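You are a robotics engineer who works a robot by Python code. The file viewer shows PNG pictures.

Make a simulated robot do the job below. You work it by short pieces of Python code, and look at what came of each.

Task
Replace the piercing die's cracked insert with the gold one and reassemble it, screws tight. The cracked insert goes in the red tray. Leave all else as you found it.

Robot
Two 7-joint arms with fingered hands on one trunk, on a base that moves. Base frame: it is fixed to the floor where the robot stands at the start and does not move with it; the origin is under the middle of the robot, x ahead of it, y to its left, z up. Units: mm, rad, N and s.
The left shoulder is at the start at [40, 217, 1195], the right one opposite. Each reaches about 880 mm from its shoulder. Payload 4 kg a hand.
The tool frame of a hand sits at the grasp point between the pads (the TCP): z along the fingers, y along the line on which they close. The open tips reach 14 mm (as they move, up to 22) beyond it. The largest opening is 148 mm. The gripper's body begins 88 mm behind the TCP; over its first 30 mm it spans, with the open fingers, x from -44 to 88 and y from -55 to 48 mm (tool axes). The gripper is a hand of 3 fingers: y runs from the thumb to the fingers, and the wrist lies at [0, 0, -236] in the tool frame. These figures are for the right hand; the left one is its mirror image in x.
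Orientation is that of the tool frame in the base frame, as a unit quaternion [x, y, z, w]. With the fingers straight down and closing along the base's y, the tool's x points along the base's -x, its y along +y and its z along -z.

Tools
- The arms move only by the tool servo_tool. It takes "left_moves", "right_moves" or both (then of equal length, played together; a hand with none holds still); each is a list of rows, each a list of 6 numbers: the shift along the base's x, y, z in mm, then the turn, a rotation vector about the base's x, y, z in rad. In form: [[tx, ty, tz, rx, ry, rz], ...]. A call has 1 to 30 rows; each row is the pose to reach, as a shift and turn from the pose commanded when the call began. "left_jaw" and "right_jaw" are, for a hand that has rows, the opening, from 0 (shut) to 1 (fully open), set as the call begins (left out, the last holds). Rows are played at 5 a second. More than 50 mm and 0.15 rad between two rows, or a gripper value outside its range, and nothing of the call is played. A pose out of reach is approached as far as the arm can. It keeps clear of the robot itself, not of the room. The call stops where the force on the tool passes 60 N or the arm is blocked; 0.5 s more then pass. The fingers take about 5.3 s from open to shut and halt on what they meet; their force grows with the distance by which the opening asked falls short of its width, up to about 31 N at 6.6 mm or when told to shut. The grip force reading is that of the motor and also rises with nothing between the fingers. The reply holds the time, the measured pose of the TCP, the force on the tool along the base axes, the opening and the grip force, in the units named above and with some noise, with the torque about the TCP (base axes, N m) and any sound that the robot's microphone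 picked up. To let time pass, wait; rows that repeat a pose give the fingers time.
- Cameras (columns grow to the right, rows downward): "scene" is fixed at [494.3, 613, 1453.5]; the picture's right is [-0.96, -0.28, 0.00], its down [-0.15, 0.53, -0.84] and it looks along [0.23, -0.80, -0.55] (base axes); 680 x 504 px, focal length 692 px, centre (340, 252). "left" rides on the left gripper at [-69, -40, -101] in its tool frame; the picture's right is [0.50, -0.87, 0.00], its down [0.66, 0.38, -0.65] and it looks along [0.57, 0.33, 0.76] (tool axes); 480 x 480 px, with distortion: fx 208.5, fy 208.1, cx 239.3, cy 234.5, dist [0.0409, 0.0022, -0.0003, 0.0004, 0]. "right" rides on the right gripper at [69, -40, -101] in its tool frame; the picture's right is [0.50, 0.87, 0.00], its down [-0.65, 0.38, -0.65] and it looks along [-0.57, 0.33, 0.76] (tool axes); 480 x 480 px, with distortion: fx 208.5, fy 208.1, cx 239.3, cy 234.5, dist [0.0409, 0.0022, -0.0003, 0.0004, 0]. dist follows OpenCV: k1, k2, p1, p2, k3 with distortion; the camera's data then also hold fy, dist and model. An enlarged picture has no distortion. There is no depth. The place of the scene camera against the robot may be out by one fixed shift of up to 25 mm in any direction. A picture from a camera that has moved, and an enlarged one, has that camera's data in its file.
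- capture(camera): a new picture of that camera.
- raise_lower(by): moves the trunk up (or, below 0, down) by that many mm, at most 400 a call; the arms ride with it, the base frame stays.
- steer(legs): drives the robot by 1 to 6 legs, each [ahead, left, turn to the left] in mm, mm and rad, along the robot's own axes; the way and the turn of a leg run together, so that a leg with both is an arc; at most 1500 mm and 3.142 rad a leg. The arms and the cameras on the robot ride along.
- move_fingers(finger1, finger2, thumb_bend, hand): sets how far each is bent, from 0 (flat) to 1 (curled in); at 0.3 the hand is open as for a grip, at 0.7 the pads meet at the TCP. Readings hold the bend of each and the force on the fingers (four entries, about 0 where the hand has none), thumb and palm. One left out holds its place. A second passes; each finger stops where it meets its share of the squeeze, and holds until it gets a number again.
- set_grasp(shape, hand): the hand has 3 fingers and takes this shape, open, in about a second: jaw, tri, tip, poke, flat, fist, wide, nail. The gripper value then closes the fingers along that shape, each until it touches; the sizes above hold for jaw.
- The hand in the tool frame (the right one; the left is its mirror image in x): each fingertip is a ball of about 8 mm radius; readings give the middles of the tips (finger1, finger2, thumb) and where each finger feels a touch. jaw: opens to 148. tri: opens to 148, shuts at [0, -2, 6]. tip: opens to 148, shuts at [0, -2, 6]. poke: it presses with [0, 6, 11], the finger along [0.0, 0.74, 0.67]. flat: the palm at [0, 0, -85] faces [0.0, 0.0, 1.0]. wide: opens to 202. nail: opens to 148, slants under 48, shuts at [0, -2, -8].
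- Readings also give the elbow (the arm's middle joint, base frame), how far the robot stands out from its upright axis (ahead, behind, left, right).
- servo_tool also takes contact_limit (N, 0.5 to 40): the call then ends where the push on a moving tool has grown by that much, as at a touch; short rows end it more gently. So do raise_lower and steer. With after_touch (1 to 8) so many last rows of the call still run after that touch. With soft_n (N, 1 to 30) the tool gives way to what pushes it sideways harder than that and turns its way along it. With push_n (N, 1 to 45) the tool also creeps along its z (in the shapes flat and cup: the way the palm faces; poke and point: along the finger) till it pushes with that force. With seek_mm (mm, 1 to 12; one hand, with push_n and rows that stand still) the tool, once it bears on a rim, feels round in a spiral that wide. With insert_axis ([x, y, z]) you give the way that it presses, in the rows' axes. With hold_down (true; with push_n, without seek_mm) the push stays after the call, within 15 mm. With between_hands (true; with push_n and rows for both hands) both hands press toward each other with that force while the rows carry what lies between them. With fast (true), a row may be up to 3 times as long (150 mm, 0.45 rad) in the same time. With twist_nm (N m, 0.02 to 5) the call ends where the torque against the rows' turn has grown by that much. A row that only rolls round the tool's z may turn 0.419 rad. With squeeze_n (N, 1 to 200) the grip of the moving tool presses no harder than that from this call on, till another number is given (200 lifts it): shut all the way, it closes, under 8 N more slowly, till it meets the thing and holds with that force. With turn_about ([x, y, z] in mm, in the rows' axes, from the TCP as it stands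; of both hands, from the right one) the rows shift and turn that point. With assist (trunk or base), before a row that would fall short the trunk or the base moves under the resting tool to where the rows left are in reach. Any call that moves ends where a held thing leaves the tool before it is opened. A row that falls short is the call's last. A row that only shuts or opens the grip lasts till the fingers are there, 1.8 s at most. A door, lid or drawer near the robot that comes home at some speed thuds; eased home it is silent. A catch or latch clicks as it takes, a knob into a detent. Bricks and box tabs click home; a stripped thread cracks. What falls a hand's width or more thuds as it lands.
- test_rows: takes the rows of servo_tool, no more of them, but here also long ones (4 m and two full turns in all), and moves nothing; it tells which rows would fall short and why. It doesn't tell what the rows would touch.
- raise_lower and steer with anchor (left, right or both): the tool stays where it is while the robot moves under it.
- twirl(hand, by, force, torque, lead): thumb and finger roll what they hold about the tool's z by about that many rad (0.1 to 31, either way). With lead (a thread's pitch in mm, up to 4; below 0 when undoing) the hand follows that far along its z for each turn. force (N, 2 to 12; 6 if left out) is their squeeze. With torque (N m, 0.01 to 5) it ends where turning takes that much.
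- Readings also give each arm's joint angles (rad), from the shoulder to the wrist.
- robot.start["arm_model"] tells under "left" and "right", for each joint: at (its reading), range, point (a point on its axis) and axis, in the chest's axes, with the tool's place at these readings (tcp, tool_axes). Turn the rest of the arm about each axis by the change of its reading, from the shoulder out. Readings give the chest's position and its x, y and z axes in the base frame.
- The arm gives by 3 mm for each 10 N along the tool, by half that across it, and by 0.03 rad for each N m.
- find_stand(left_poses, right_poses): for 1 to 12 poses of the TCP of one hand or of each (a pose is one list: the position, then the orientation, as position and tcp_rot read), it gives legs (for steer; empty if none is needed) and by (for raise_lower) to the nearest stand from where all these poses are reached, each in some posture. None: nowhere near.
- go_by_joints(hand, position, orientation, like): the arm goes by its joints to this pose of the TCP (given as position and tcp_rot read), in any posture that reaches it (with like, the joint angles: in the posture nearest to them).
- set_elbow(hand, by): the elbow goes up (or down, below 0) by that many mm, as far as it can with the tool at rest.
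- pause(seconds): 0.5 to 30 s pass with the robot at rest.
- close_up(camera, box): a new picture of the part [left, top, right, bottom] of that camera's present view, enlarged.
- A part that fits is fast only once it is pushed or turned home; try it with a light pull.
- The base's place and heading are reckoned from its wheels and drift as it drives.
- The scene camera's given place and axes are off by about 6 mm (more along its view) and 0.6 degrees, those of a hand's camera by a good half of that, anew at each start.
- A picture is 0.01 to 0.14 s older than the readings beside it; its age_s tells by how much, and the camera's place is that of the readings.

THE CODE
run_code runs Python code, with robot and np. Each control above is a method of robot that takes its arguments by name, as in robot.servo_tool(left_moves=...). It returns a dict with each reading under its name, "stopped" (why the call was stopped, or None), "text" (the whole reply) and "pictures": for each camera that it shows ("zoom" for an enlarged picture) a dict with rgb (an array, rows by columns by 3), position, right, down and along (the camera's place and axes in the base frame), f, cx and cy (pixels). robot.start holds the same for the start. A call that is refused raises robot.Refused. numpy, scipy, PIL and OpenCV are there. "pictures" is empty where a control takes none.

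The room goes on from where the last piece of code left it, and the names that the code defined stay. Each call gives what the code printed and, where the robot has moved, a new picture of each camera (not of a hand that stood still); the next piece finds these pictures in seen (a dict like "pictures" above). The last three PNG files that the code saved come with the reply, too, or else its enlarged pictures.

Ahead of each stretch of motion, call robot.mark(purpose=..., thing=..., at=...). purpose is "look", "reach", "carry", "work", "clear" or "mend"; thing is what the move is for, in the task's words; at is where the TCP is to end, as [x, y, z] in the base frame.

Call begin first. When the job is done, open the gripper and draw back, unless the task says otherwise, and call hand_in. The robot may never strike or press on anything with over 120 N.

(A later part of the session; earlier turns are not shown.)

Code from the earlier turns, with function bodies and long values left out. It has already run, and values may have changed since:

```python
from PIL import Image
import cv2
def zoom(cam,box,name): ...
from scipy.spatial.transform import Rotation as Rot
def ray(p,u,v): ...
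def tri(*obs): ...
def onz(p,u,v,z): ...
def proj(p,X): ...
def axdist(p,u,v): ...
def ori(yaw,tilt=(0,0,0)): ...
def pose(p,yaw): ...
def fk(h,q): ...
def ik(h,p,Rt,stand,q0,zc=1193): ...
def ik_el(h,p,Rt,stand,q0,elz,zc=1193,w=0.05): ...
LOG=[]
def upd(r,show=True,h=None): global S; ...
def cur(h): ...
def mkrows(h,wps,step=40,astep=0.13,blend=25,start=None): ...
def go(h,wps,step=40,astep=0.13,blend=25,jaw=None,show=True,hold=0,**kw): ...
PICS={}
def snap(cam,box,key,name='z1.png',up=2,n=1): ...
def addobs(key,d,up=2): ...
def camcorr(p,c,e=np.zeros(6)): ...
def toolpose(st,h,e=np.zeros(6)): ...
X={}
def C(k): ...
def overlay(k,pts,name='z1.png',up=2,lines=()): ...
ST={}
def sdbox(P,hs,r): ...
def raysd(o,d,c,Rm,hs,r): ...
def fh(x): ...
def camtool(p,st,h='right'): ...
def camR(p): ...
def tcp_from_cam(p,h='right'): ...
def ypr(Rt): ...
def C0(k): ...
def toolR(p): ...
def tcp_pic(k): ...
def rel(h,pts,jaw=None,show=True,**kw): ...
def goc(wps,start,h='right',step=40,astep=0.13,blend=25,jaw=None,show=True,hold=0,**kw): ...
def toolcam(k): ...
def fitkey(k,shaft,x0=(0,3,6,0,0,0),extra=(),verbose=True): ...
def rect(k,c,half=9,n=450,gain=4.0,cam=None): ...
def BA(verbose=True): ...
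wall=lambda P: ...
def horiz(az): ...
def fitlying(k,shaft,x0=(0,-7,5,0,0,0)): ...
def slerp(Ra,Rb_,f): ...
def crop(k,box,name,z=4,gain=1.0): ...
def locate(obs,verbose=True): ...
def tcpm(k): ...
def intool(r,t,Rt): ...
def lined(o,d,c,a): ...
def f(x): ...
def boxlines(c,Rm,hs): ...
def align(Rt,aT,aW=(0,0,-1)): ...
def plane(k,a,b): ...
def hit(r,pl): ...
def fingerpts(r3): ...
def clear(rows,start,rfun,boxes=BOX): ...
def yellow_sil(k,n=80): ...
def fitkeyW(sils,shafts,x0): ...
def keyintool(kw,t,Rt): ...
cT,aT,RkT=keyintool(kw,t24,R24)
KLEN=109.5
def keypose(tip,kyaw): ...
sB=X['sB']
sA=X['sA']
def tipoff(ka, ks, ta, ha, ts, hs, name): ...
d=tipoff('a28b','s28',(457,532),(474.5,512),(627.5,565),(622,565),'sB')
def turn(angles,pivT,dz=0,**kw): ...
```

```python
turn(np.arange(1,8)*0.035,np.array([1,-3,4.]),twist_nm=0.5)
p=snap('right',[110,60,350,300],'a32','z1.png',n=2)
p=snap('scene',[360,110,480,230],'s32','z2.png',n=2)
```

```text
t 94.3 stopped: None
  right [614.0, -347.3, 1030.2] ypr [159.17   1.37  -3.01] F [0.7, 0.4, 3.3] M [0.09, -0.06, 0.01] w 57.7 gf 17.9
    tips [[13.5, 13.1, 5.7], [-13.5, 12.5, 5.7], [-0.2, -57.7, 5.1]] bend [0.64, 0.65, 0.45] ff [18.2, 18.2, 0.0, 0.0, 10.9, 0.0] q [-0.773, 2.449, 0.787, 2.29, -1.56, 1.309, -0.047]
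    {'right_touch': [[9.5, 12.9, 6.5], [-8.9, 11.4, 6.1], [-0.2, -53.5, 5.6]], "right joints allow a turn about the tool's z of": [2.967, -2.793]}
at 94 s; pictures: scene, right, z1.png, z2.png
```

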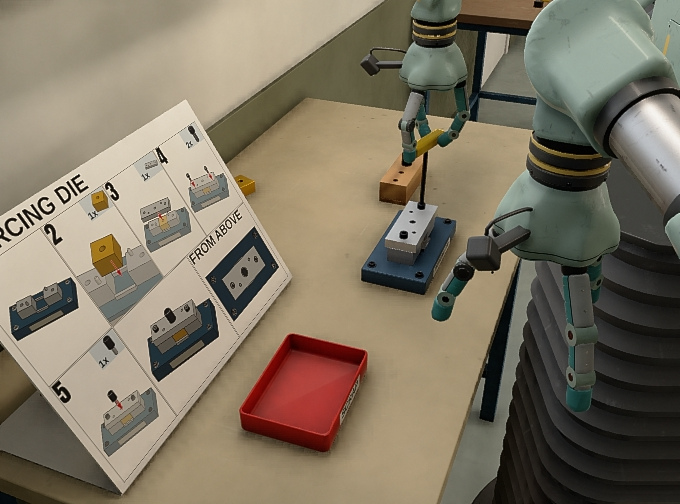

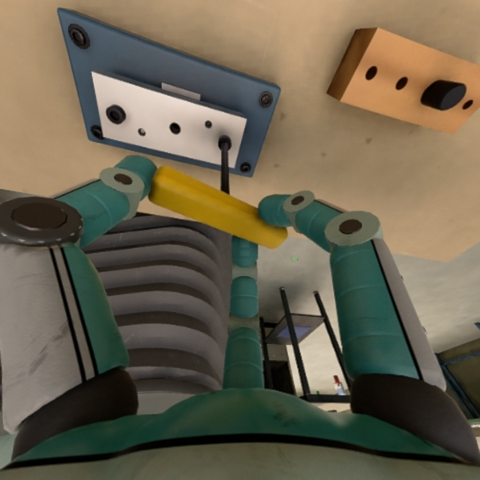

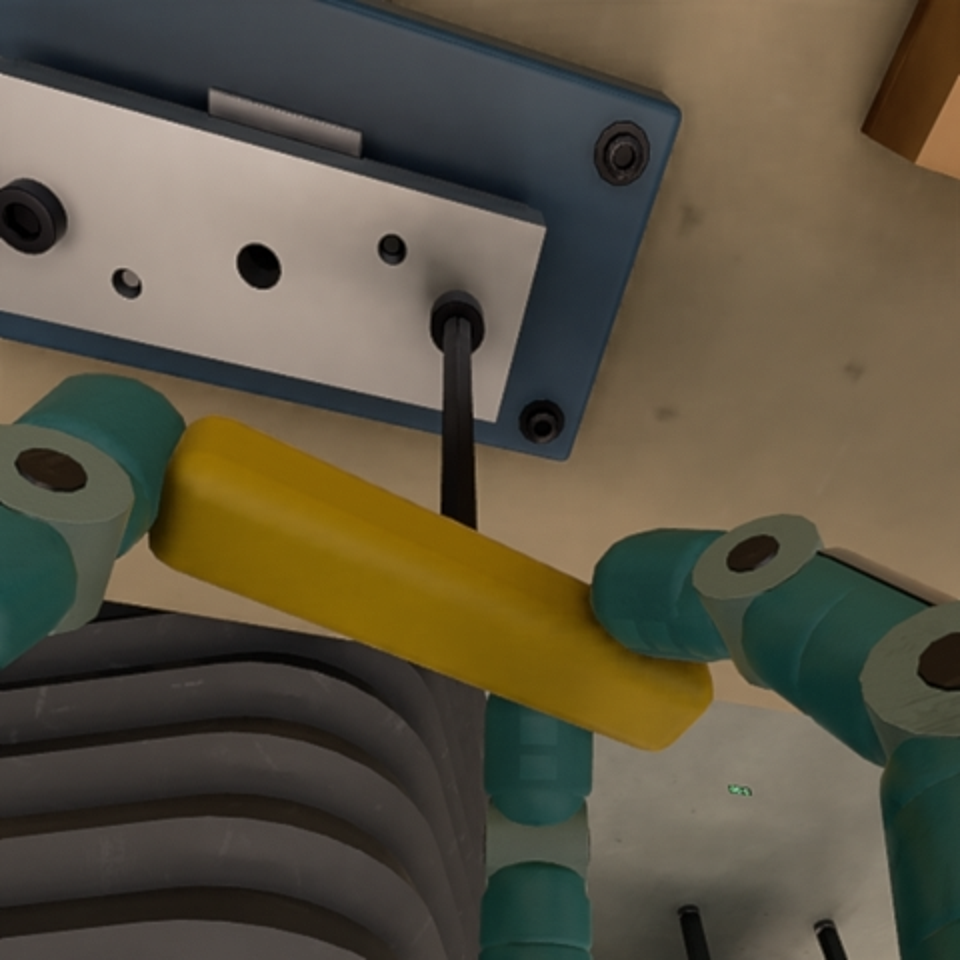

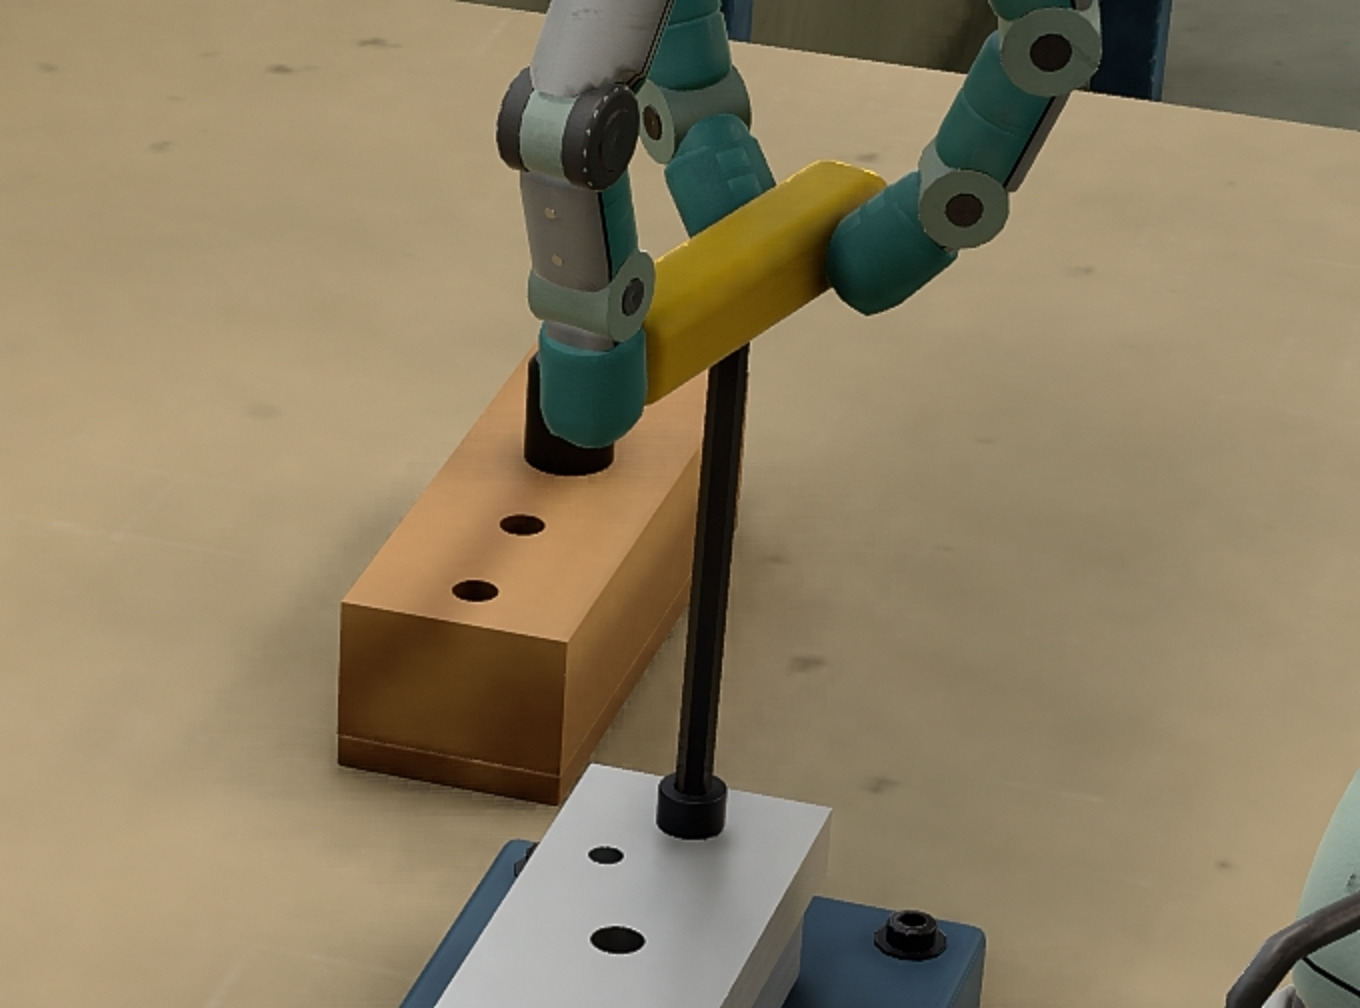

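```python
turn(np.arange(1,16)*0.04,np.array([1,-12,4.]),twist_nm=0.2)
p=snap('right',[110,60,350,300],'a33','z1.png',n=2)
p=snap('scene',[360,110,480,230],'s33','z2.png',n=2)
```

```text
t 97.9 stopped: None
  right [621.2, -348.2, 1030.2] ypr [-166.7    -0.84   -3.25] F [-0.1, 0.3, 2.5] M [0.07, -0.02, 0.01] w 57.2 gf 18.2
    tips [[13.5, 13.1, 5.7], [-13.5, 12.5, 5.7], [-0.2, -57.7, 5.1]] bend [0.64, 0.65, 0.45] ff [17.9, 18.3, 0.0, 0.0, 10.4, 0.1] q [-0.766, 2.454, 0.778, 2.299, -1.599, 1.299, -0.618]
    {'right_touch': [[8.8, 13.7, 5.8], [-8.8, 11.4, 6.3], [-0.4, -52.5, 6.6]], "right joints allow a turn about the tool's z of": [3.665, -2.269]}
at 98 s; pictures: scene, right, z1.png, z2.png
```

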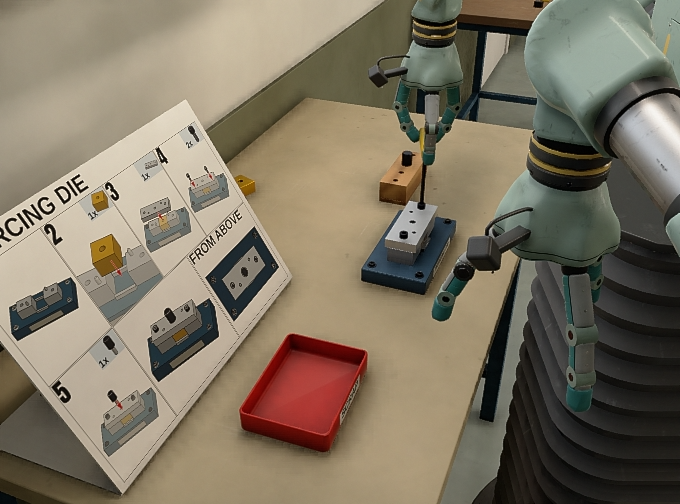

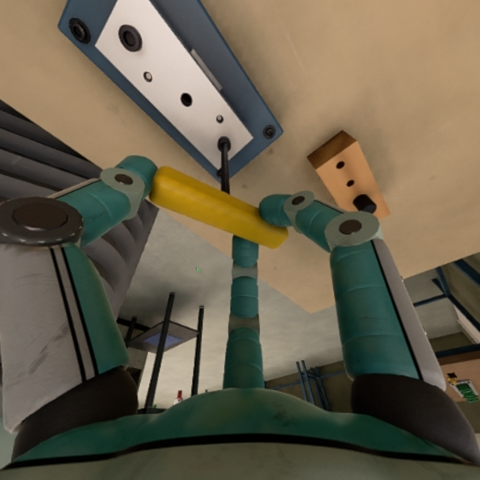

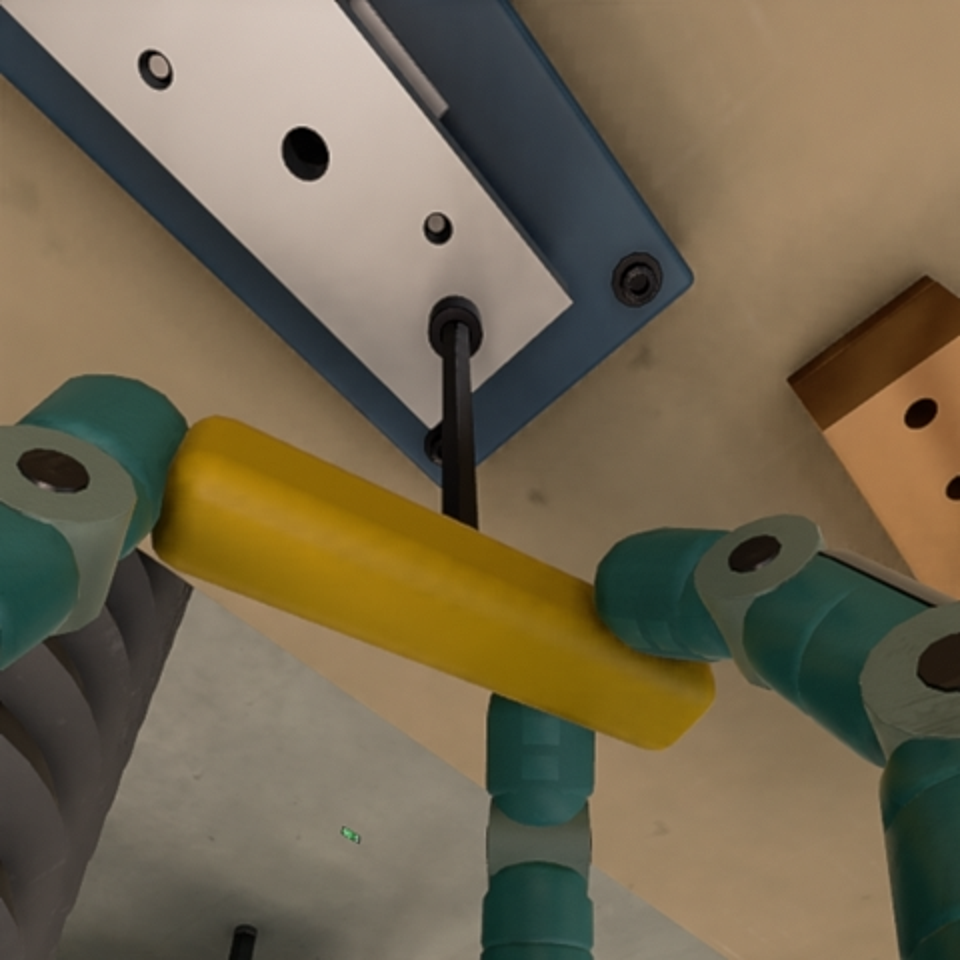

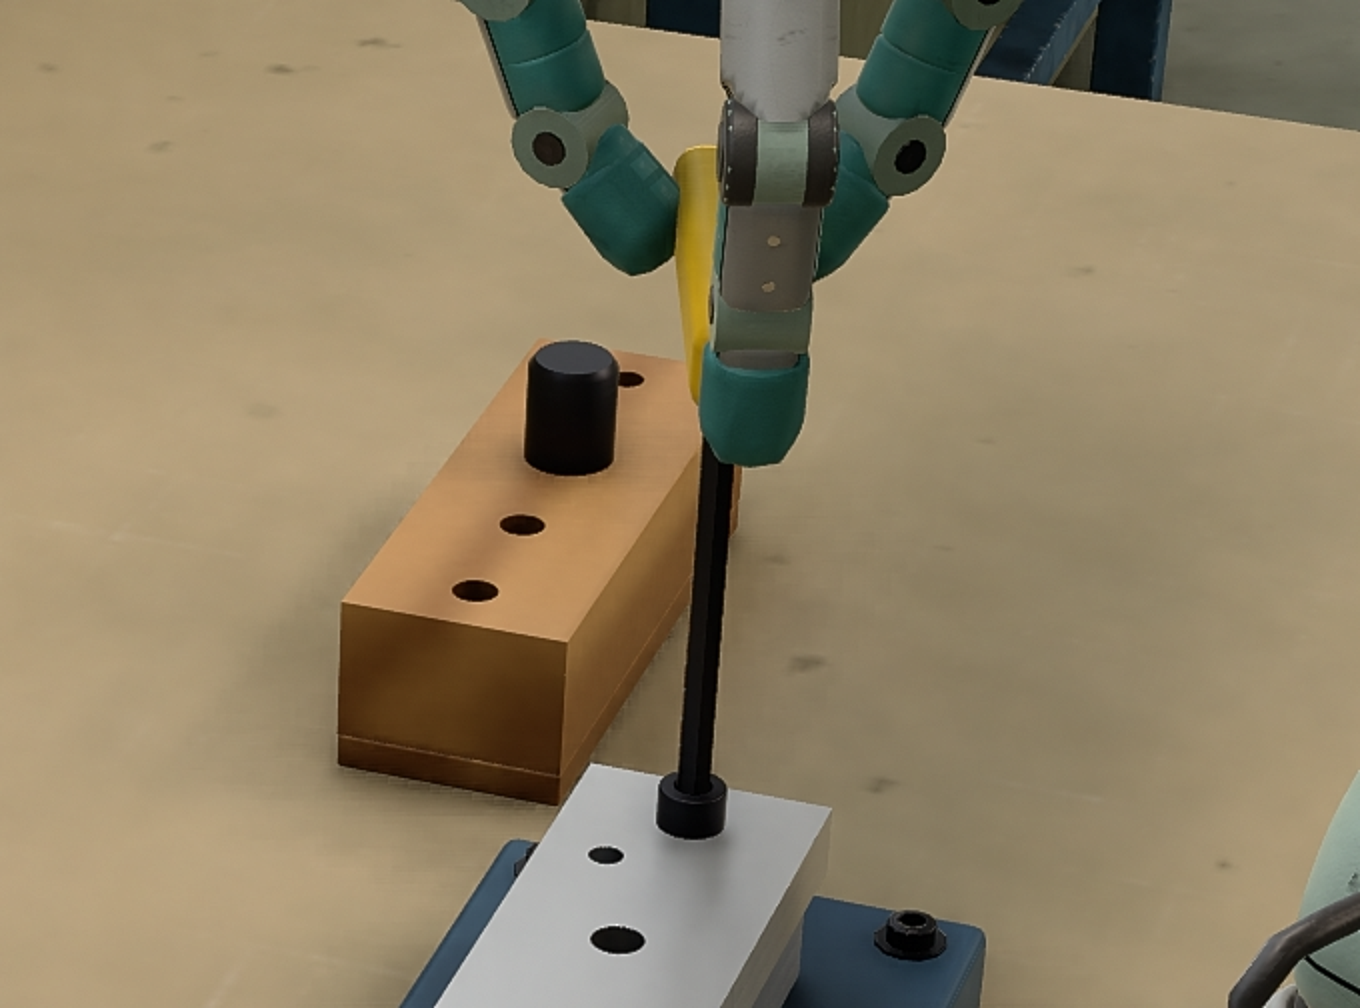

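```python
p=snap('right',[205,125,245,165],'a33b',None,n=6)
crop('a33b',(0,0,960,960),'z1.png',1,4.0)
a=np.hstack([PICS[k]['rgb'][360:440,290:420] for k in ('s31','s32','s33')]).astype(np.float32)
Image.fromarray(np.clip(cv2.resize(a,None,fx=4,fy=4,interpolation=cv2.INTER_CUBIC)*1.6,0,255).astype(np.uint8)).save('z2.png')
for k in ('s25','s31','s32','s33'):
    g=PICS[k]['rgb'].astype(float).mean(-1)
    print(k,g[382:394,332:336].mean(1).round(),g[412:424,342:350].mean(1).round())
```

```text
s25 [ 99. 100. 102. 104. 108.  81.  54.  48.  48.  48.  48.  47.] [  5.   5.   5.   4.   4.   4.   0.  26. 122. 105. 106. 107.]
s31 [ 97.  98.  99. 101. 106.  81.  52.  47.  47.  48.  48.  46.] [  5.   5.   4.   4.   4.   3.   0.  26. 121. 104. 105. 107.]
s32 [ 97.  97.  98. 100. 103.  77.  52.  46.  47.  47.  46.  46.] [  5.   5.   4.   4.   4.   3.   0.  20. 114.  97.  98. 101.]
s33 [100. 100. 101. 104. 102.  70.  48.  48.  49.  49.  48.  49.] [  5.   5.   4.   5.   4.   3.   0.  29. 120. 105. 106. 108.]
at 98 s; pictures: z1.png, z2.png
```

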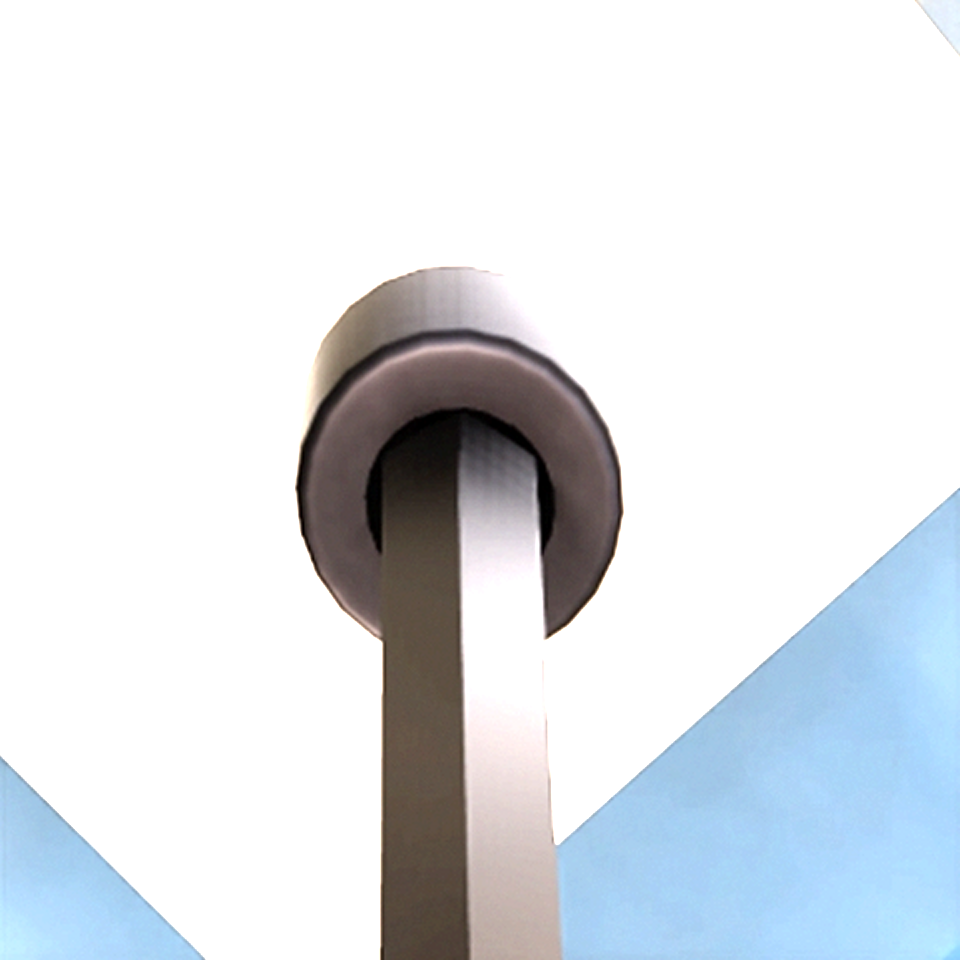

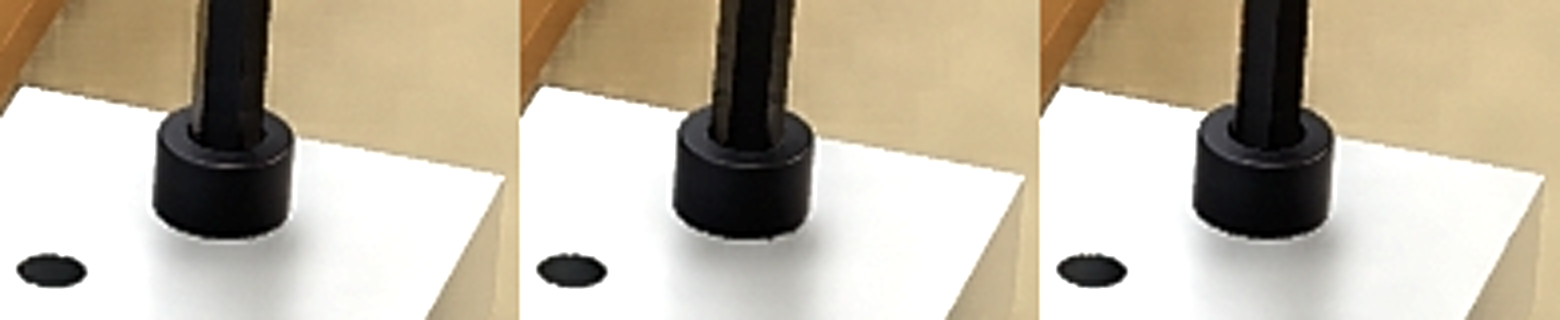

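```python
turn(np.linspace(0,1.25,12)[1:],np.array([1,-12,4.]),twist_nm=0.3)
p=snap('scene',[360,110,480,230],'s34','z2.png',n=3)
p=snap('right',[205,125,245,165],'a34b',None,n=4)
crop('a34b',(0,0,960,960),'z1.png',1,4.0)
for k in ('s31','s33','s34'):
    g=PICS[k]['rgb'].astype(float).mean(-1)
    print(k,g[382:394,332:336].mean(1).round(),g[412:424,342:350].mean(1).round())
```

```text
t 100.5 stopped: None
  right [630.5, -339.1, 1030.3] ypr [-95.05  -3.46  -0.56] F [-1.1, 1.4, 3.6] M [0.01, 0.12, -0.03] w 57.2 gf 17.6
    tips [[13.5, 13.1, 5.7], [-13.5, 12.5, 5.7], [-0.2, -57.7, 5.1]] bend [0.64, 0.65, 0.45] ff [17.8, 18.3, 0.0, 0.0, 10.8, 0.0] q [-0.75, 2.457, 0.761, 2.306, -1.623, 1.225, -1.82]
    {'right_touch': [[9.7, 13.1, 6.3], [-7.7, 12.2, 4.9], [-0.1, -53.8, 7.0]], "right joints allow a turn about the tool's z of": [4.887, -1.047]}
s31 [ 97.  98.  99. 101. 106.  81.  52.  47.  47.  48.  48.  46.] [  5.   5.   4.   4.   4.   3.   0.  26. 121. 104. 105. 107.]
s33 [100. 100. 101. 104. 102.  70.  48.  48.  49.  49.  48.  49.] [  5.   5.   4.   5.   4.   3.   0.  29. 120. 105. 106. 108.]
s34 [ 99.  99. 100. 107.  87.  50.  46.  46.  48.  48.  47.  47.] [  5.   5.   5.   4.   4.   0.  15. 100.  98.  98. 101. 103.]
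at 100 s; pictures: scene, right, z2.png, z1.png
```

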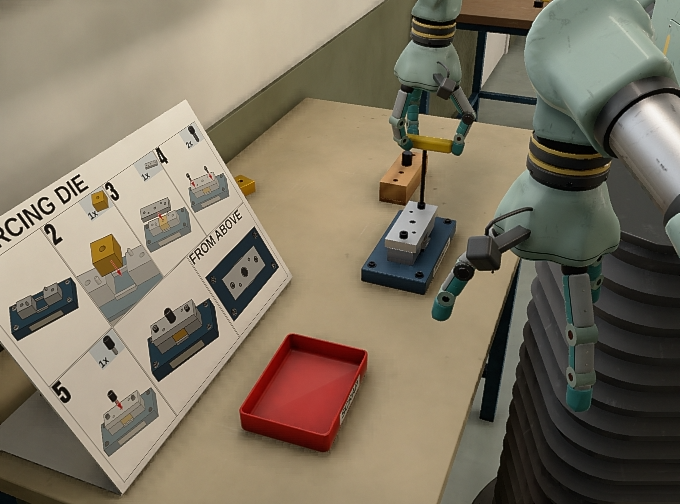

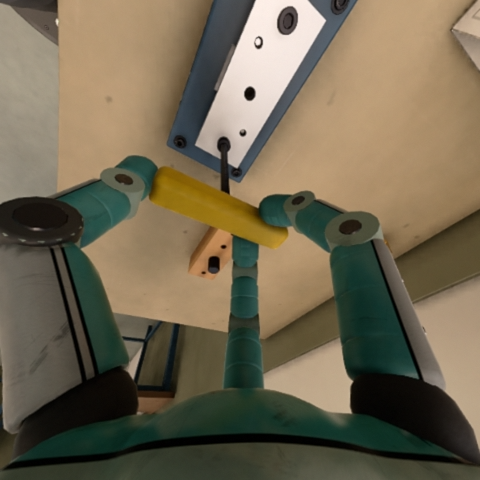

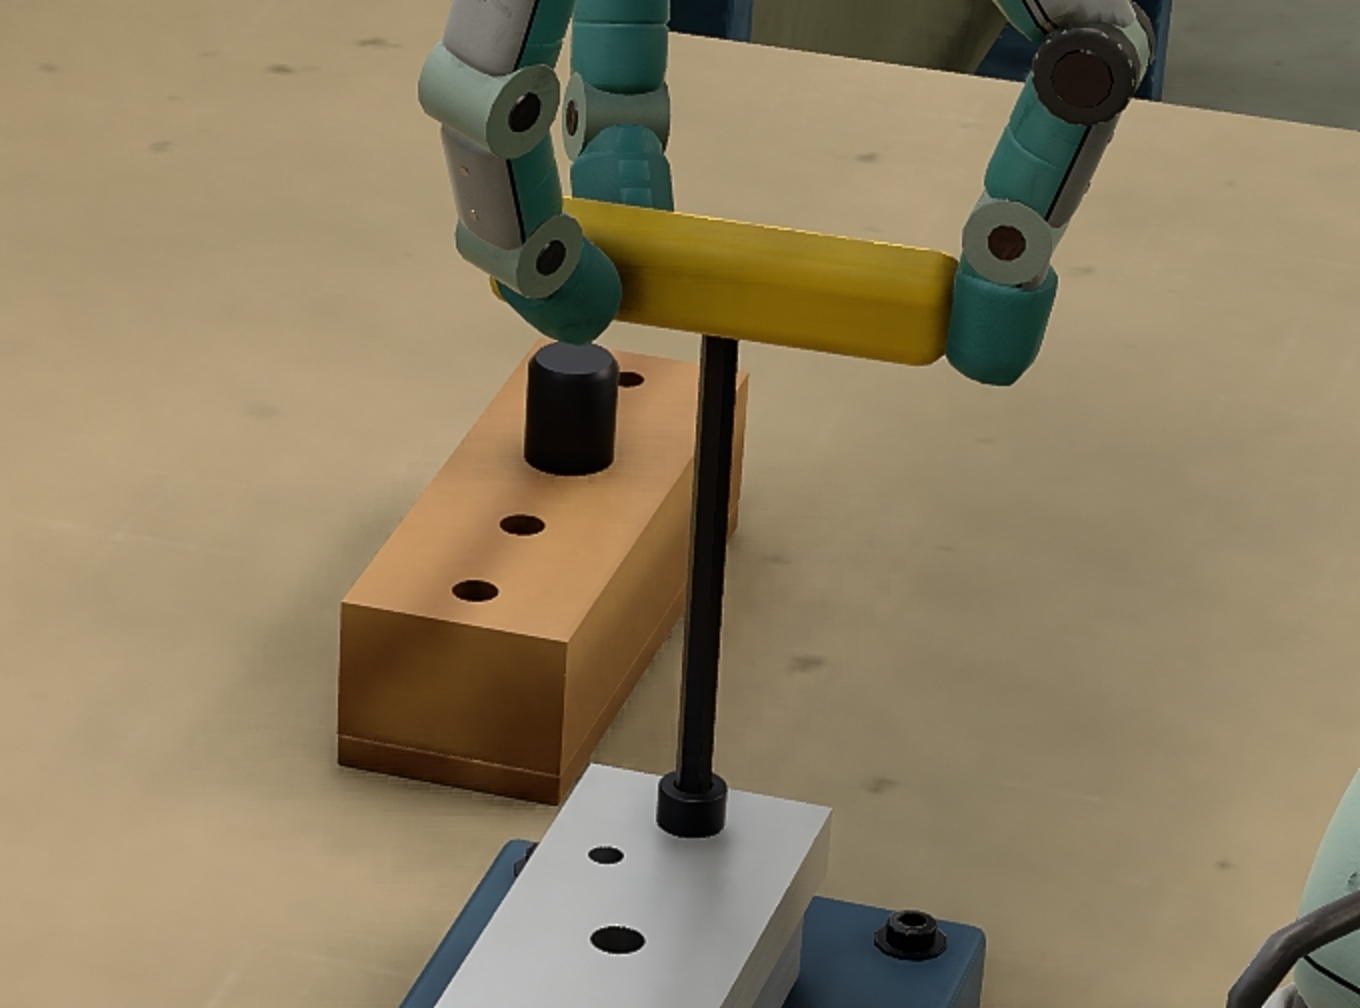

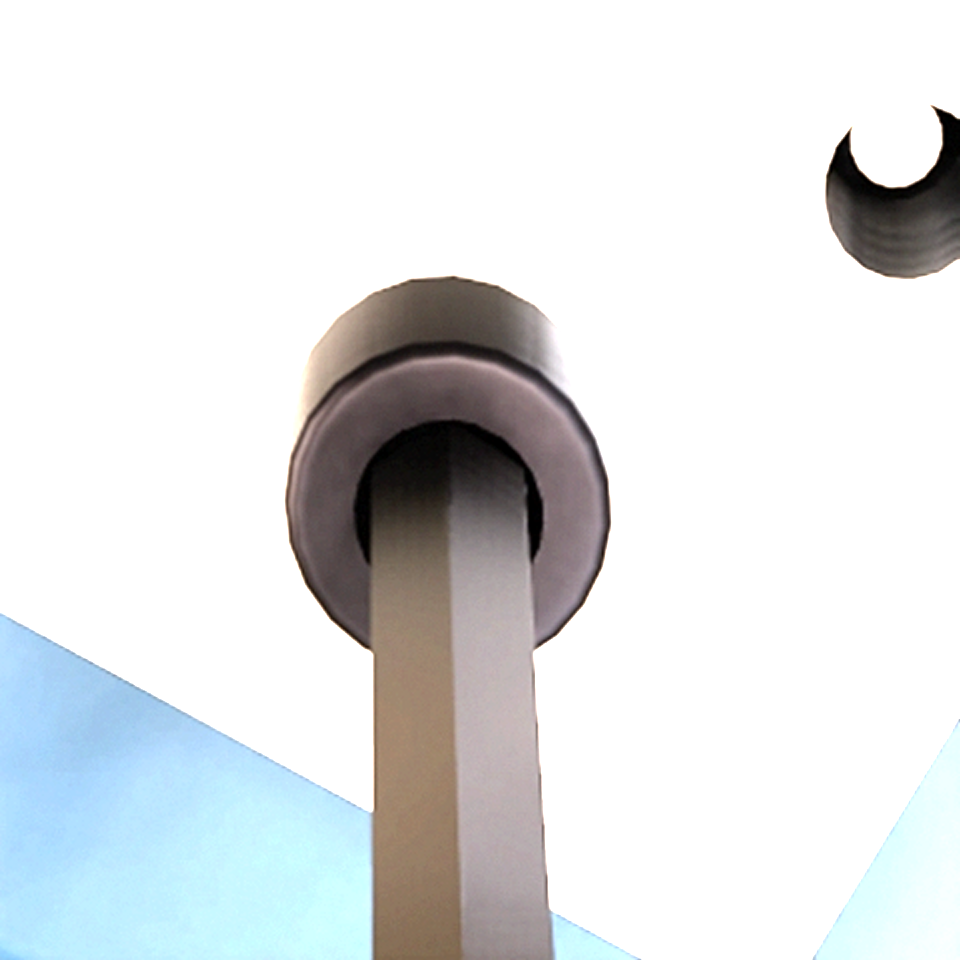

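```python
robot.mark(purpose='carry',thing='hex key, to the second screw',at=[624,-254,1030])
_,Rs=cur('right');tnow=sB+[0,0,-4.8]-Rs.apply(cT+aT*KLEN)
goc([(tnow+[0,0,18],Rs),keypose((sA+sB)/2+[0,0,22],115),keypose(sA+[0,0,18],55),keypose(sA+[0,0,3.5],55)],(tnow,Rs),step=8,astep=.145,blend=6)
p=snap('scene',[365,195,445,255],'s35','z2.png',n=2)
p=snap('right',[185,100,265,180],'a35b','z3.png',n=2)
```

```text
t 104.5 stopped: None
  right [624.1, -255.7, 1049.7] ypr [147.76   2.17  -2.95] F [-0.1, 0.2, -0.7] M [-0.02, 0.03, -0.01] w 57.1 gf 17.2
    tips [[13.3, 14.0, 6.5], [-13.5, 12.5, 5.7], [0.5, -58.1, 6.0]] bend [0.64, 0.65, 0.45] ff [17.7, 17.9, 0.0, 0.0, 10.1, 0.0] q [-1.154, 2.56, 1.353, 2.094, -1.763, 1.761, 0.166]
    {'right_touch': [[10.0, 13.6, 6.4], [-7.9, 12.1, 6.0], [0.5, -51.5, 6.4]], 'right hand out of reach, approached as far as the arm can': 'row 18 (row 18: joint 1, 2 at its end (1 is at the shoulder); short by 6.0 mm and 0.052 rad)', "right joints allow a turn about the tool's z of": [2.793, -3.142]}
at 104 s; pictures: scene, right, z2.png, z3.png
```

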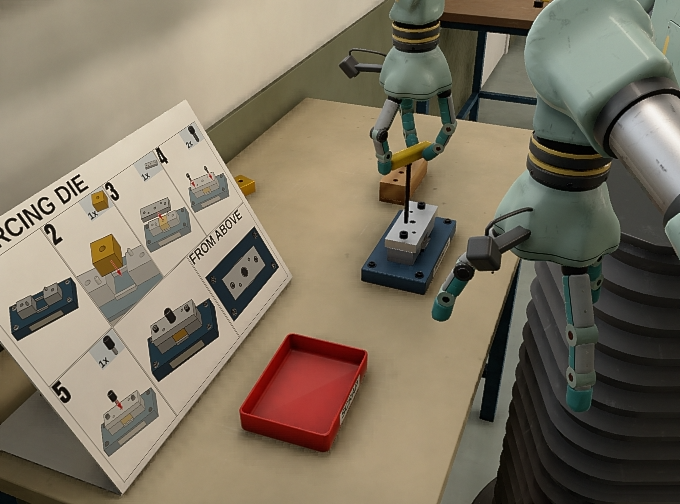

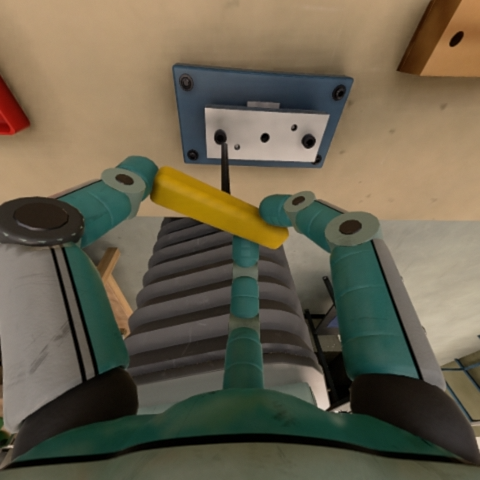

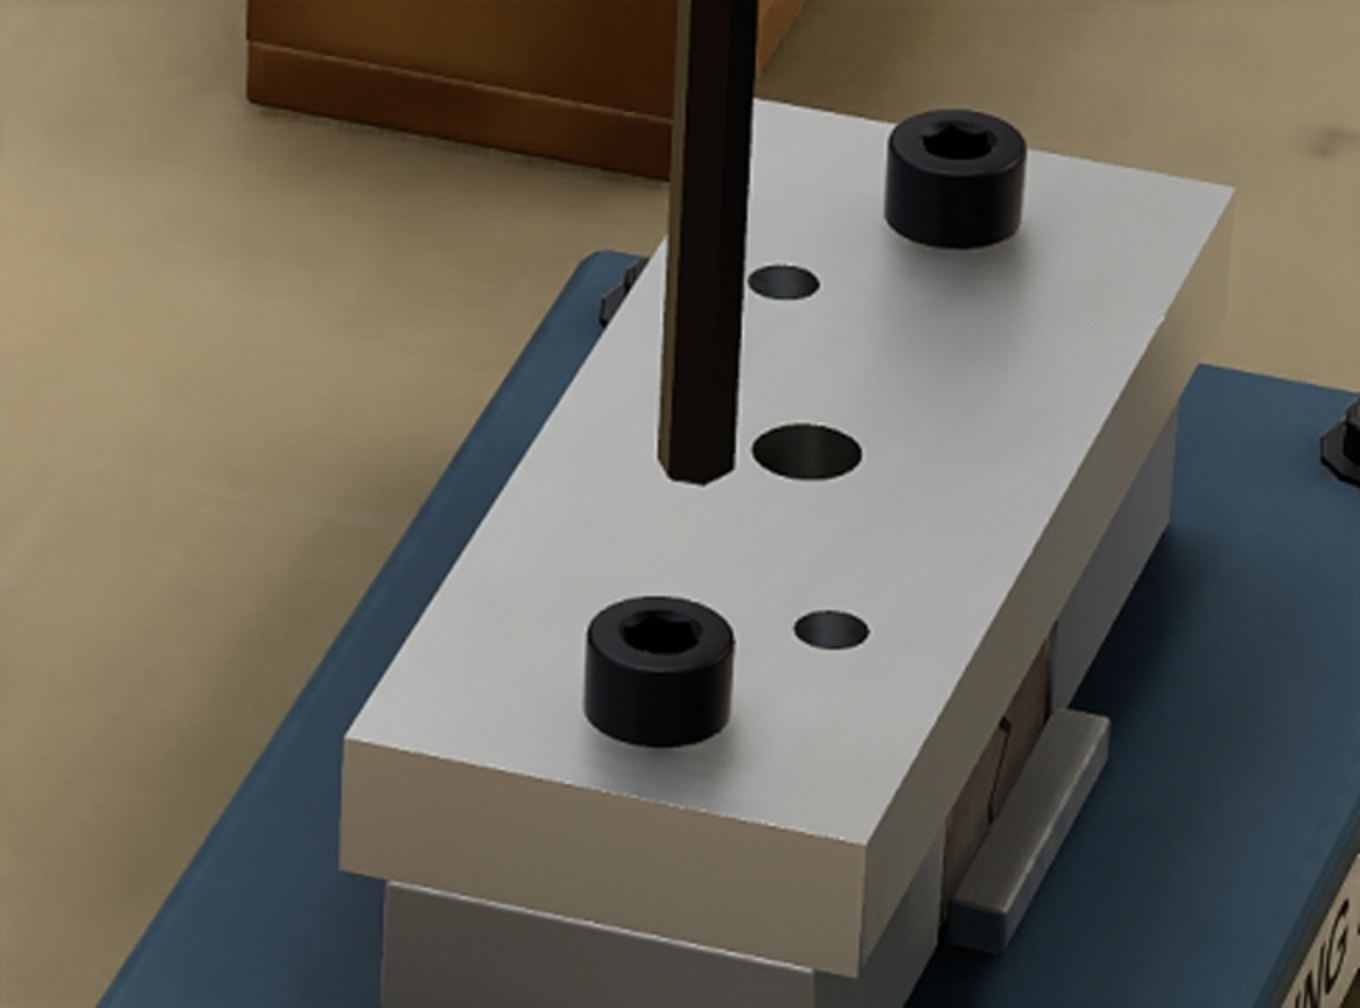

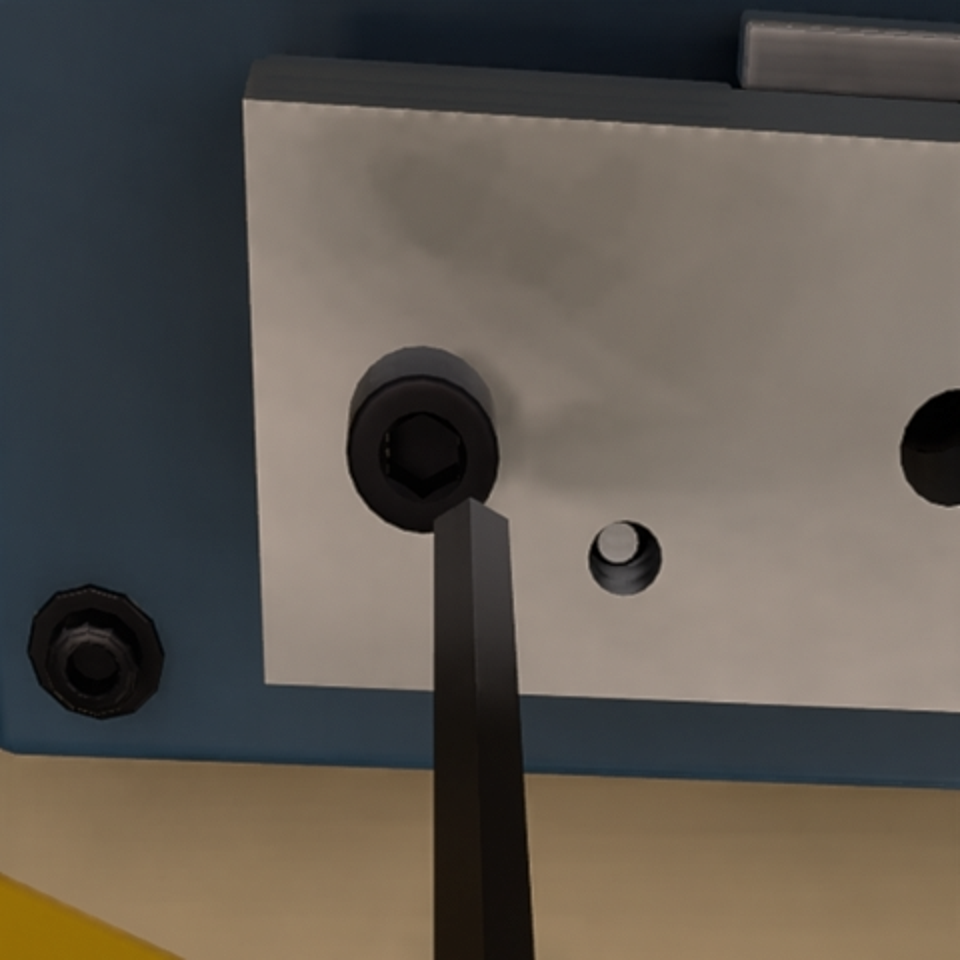

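```python
r=upd(robot.raise_lower(by=-70,anchor='both'))
print(r['chest position'])
p=snap('scene',[365,195,445,255],'s36','z2.png',n=2)
p=snap('right',[185,100,265,180],'a36b','z3.png',n=2)
```

```text
t 106.2 stopped: None
  left [449.4, 128.5, 1078.1] ypr [85.54 -0.01  0.16] F [-0.8, 0.3, 0.1] M [0.0, 0.0, 0.0] w 147.8 gf 0.1
    tips [[-70.5, 40.3, 6.2], [71.3, 40.7, 6.0], [-0.3, -81.9, 6.4]] bend [0.3, 0.3, 0.3] ff [0.1, 0.0, 0.1, 0.0, 0.1, 0.0] q [1.88, 1.072, -1.22, 2.243, -2.049, 2.525, -0.054]
  right [624.3, -255.6, 1049.7] ypr [147.87   2.16  -2.96] F [0.6, -0.5, -0.7] M [0.01, -0.02, 0.0] w 57.1 gf 17.7
    tips [[13.3, 14.0, 6.5], [-13.5, 12.5, 5.7], [0.5, -58.1, 6.0]] bend [0.64, 0.65, 0.45] ff [17.6, 17.9, 0.1, 0.0, 10.1, 0.0] q [-1.098, 2.56, 1.491, 2.011, -1.745, 1.976, 0.028]
    {'right_touch': [[9.9, 13.6, 6.3], [-8.6, 11.5, 5.8], [-0.3, -52.3, 5.4]]}
[217.5, -233.8, 1130.2]
at 106 s; pictures: scene, z2.png, z3.png
```

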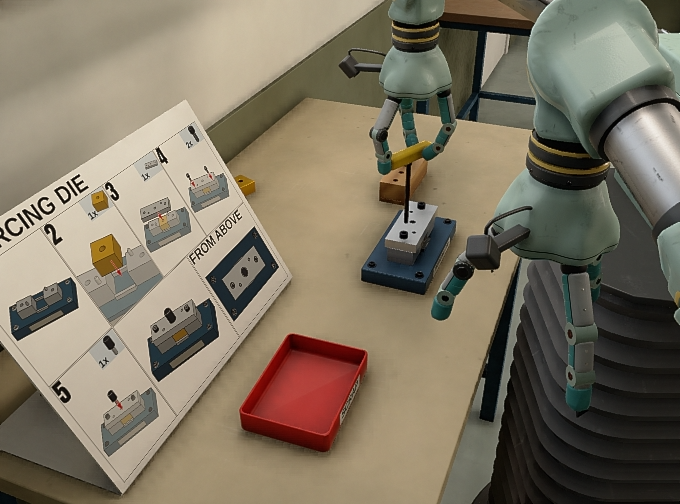

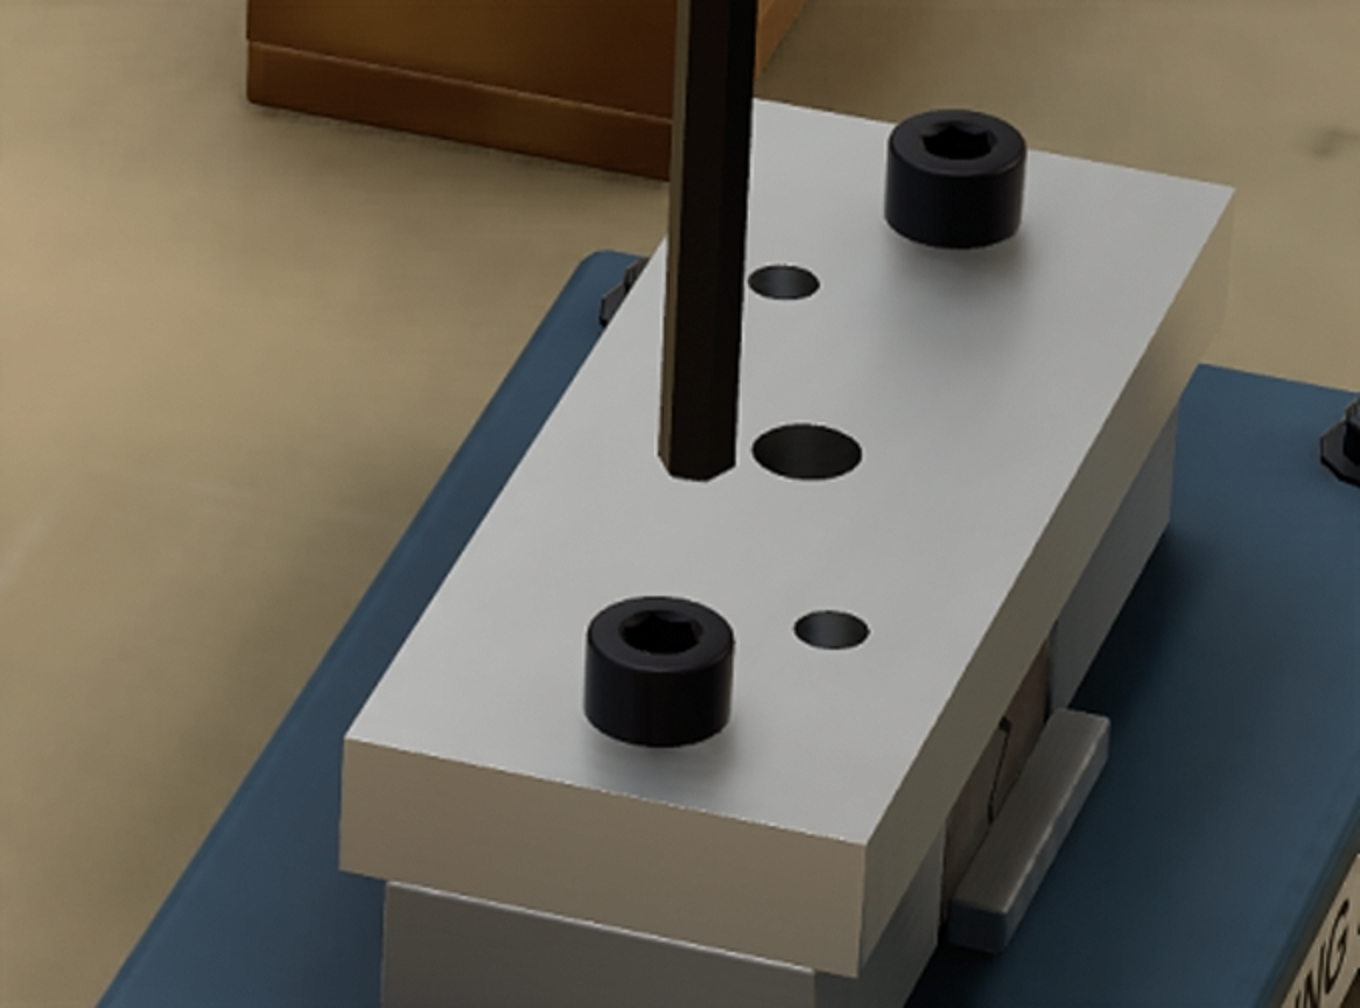

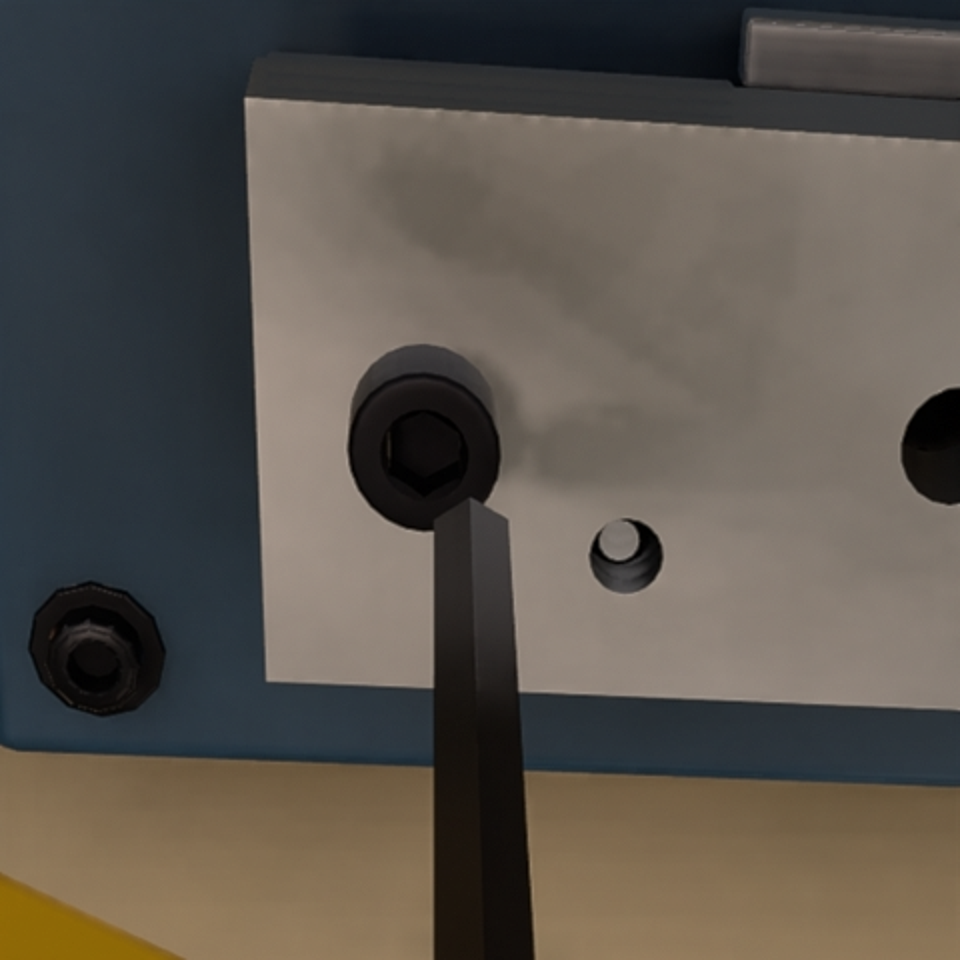

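```python
t36,R36=locate({'a36b':dict(p_nl=(245,97),p_nr=(266,681),dA=(626.5,556),sA=(424.5,452.5))})
tp=tri((C('s36'),697/2,462/2),(C('a36b'),472/2,541/2));hd=tri((C('s36'),661/2,633/2),(C('a36b'),424.5/2,452.5/2));d=hd[0]-tp[0];print(tp,hd,d)
tipT=R36.inv().apply(tp[0]-t36);print(tipT)
v=R36.apply([1,-12,4]);rows=[list(d+[0,0,-6])+[0,0,0]]+[list(d+[0,0,-6]+v-Rot.from_rotvec([0,0,a]).apply(v))+[0,0,a] for a in (.5,1,1.5,2.1,2.6,3.1)]
tx=robot.test_rows(right_moves=rows)['text'];print(tx)
```

```text
loc e [-0.4   0.58  0.33  0.05  0.02 -0.01] max res 3.5
(array([ 628.05, -248.22,  937.42]), [0.1, 0.1]) (array([ 629.82, -244.37,  921.59]), [0.0, 0.0]) [  1.78   3.85 -15.82]
[  0.25 -17.41 112.91]
every row is in reach
right fingertips at the last pose, as now bent (base frame): [[637.0, -214.0, 1023.0], [658.0, -231.0, 1023.0], [608.0, -281.0, 1019.0]]
at 106 s; pictures: scene
```

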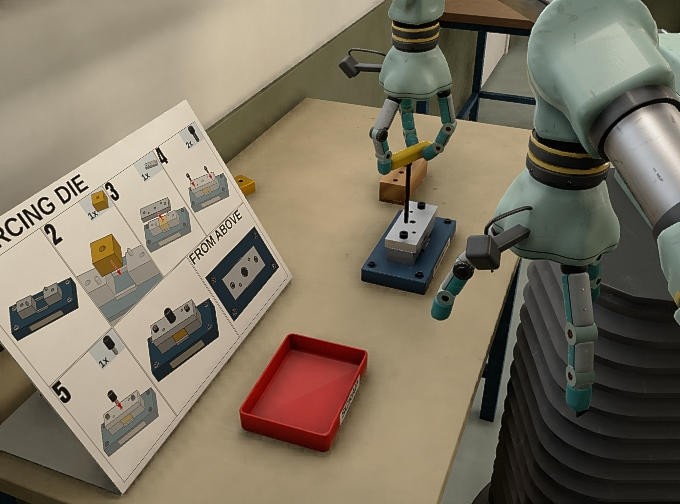

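```python
robot.mark(purpose='work',thing='second screw: put the hex key in and loosen it',at=(t36+d-[0,0,5]).tolist())
v=R36.apply(tipT);sh=v-Rot.from_rotvec([0,0,-.035]).apply(v)
rel('right',[[(d[0]+sh[0])*f_,(d[1]+sh[1])*f_,-z,0,0,-.035*f_] for f_,z in ((.5,2),(1,6),(1,10),(1,12.5),(1,13.5))])
p=snap('scene',[365,195,445,255],'s37','z2.png',n=2)
p=snap('right',[185,100,265,180],'a37b','z3.png',n=2)
```

```text
t 107.8 stopped: None
  right [624.3, -253.2, 1037.2] ypr [145.83   2.12  -2.59] F [-0.2, -0.2, -1.3] M [0.01, 0.0, -0.01] w 56.7 gf 17.6
    tips [[13.3, 14.0, 6.5], [-13.5, 12.5, 5.7], [0.5, -58.1, 6.0]] bend [0.64, 0.65, 0.45] ff [17.5, 17.6, 0.0, 0.0, 9.9, 0.0] q [-1.166, 2.559, 1.55, 2.025, -1.806, 2.012, 0.079]
    {'right_touch': [[9.3, 14.1, 6.2], [-9.0, 12.7, 6.5], [0.1, -51.9, 5.3]], "right joints allow a turn about the tool's z of": [0.0, -2.967]}
at 108 s; pictures: scene, right, z2.png, z3.png
```

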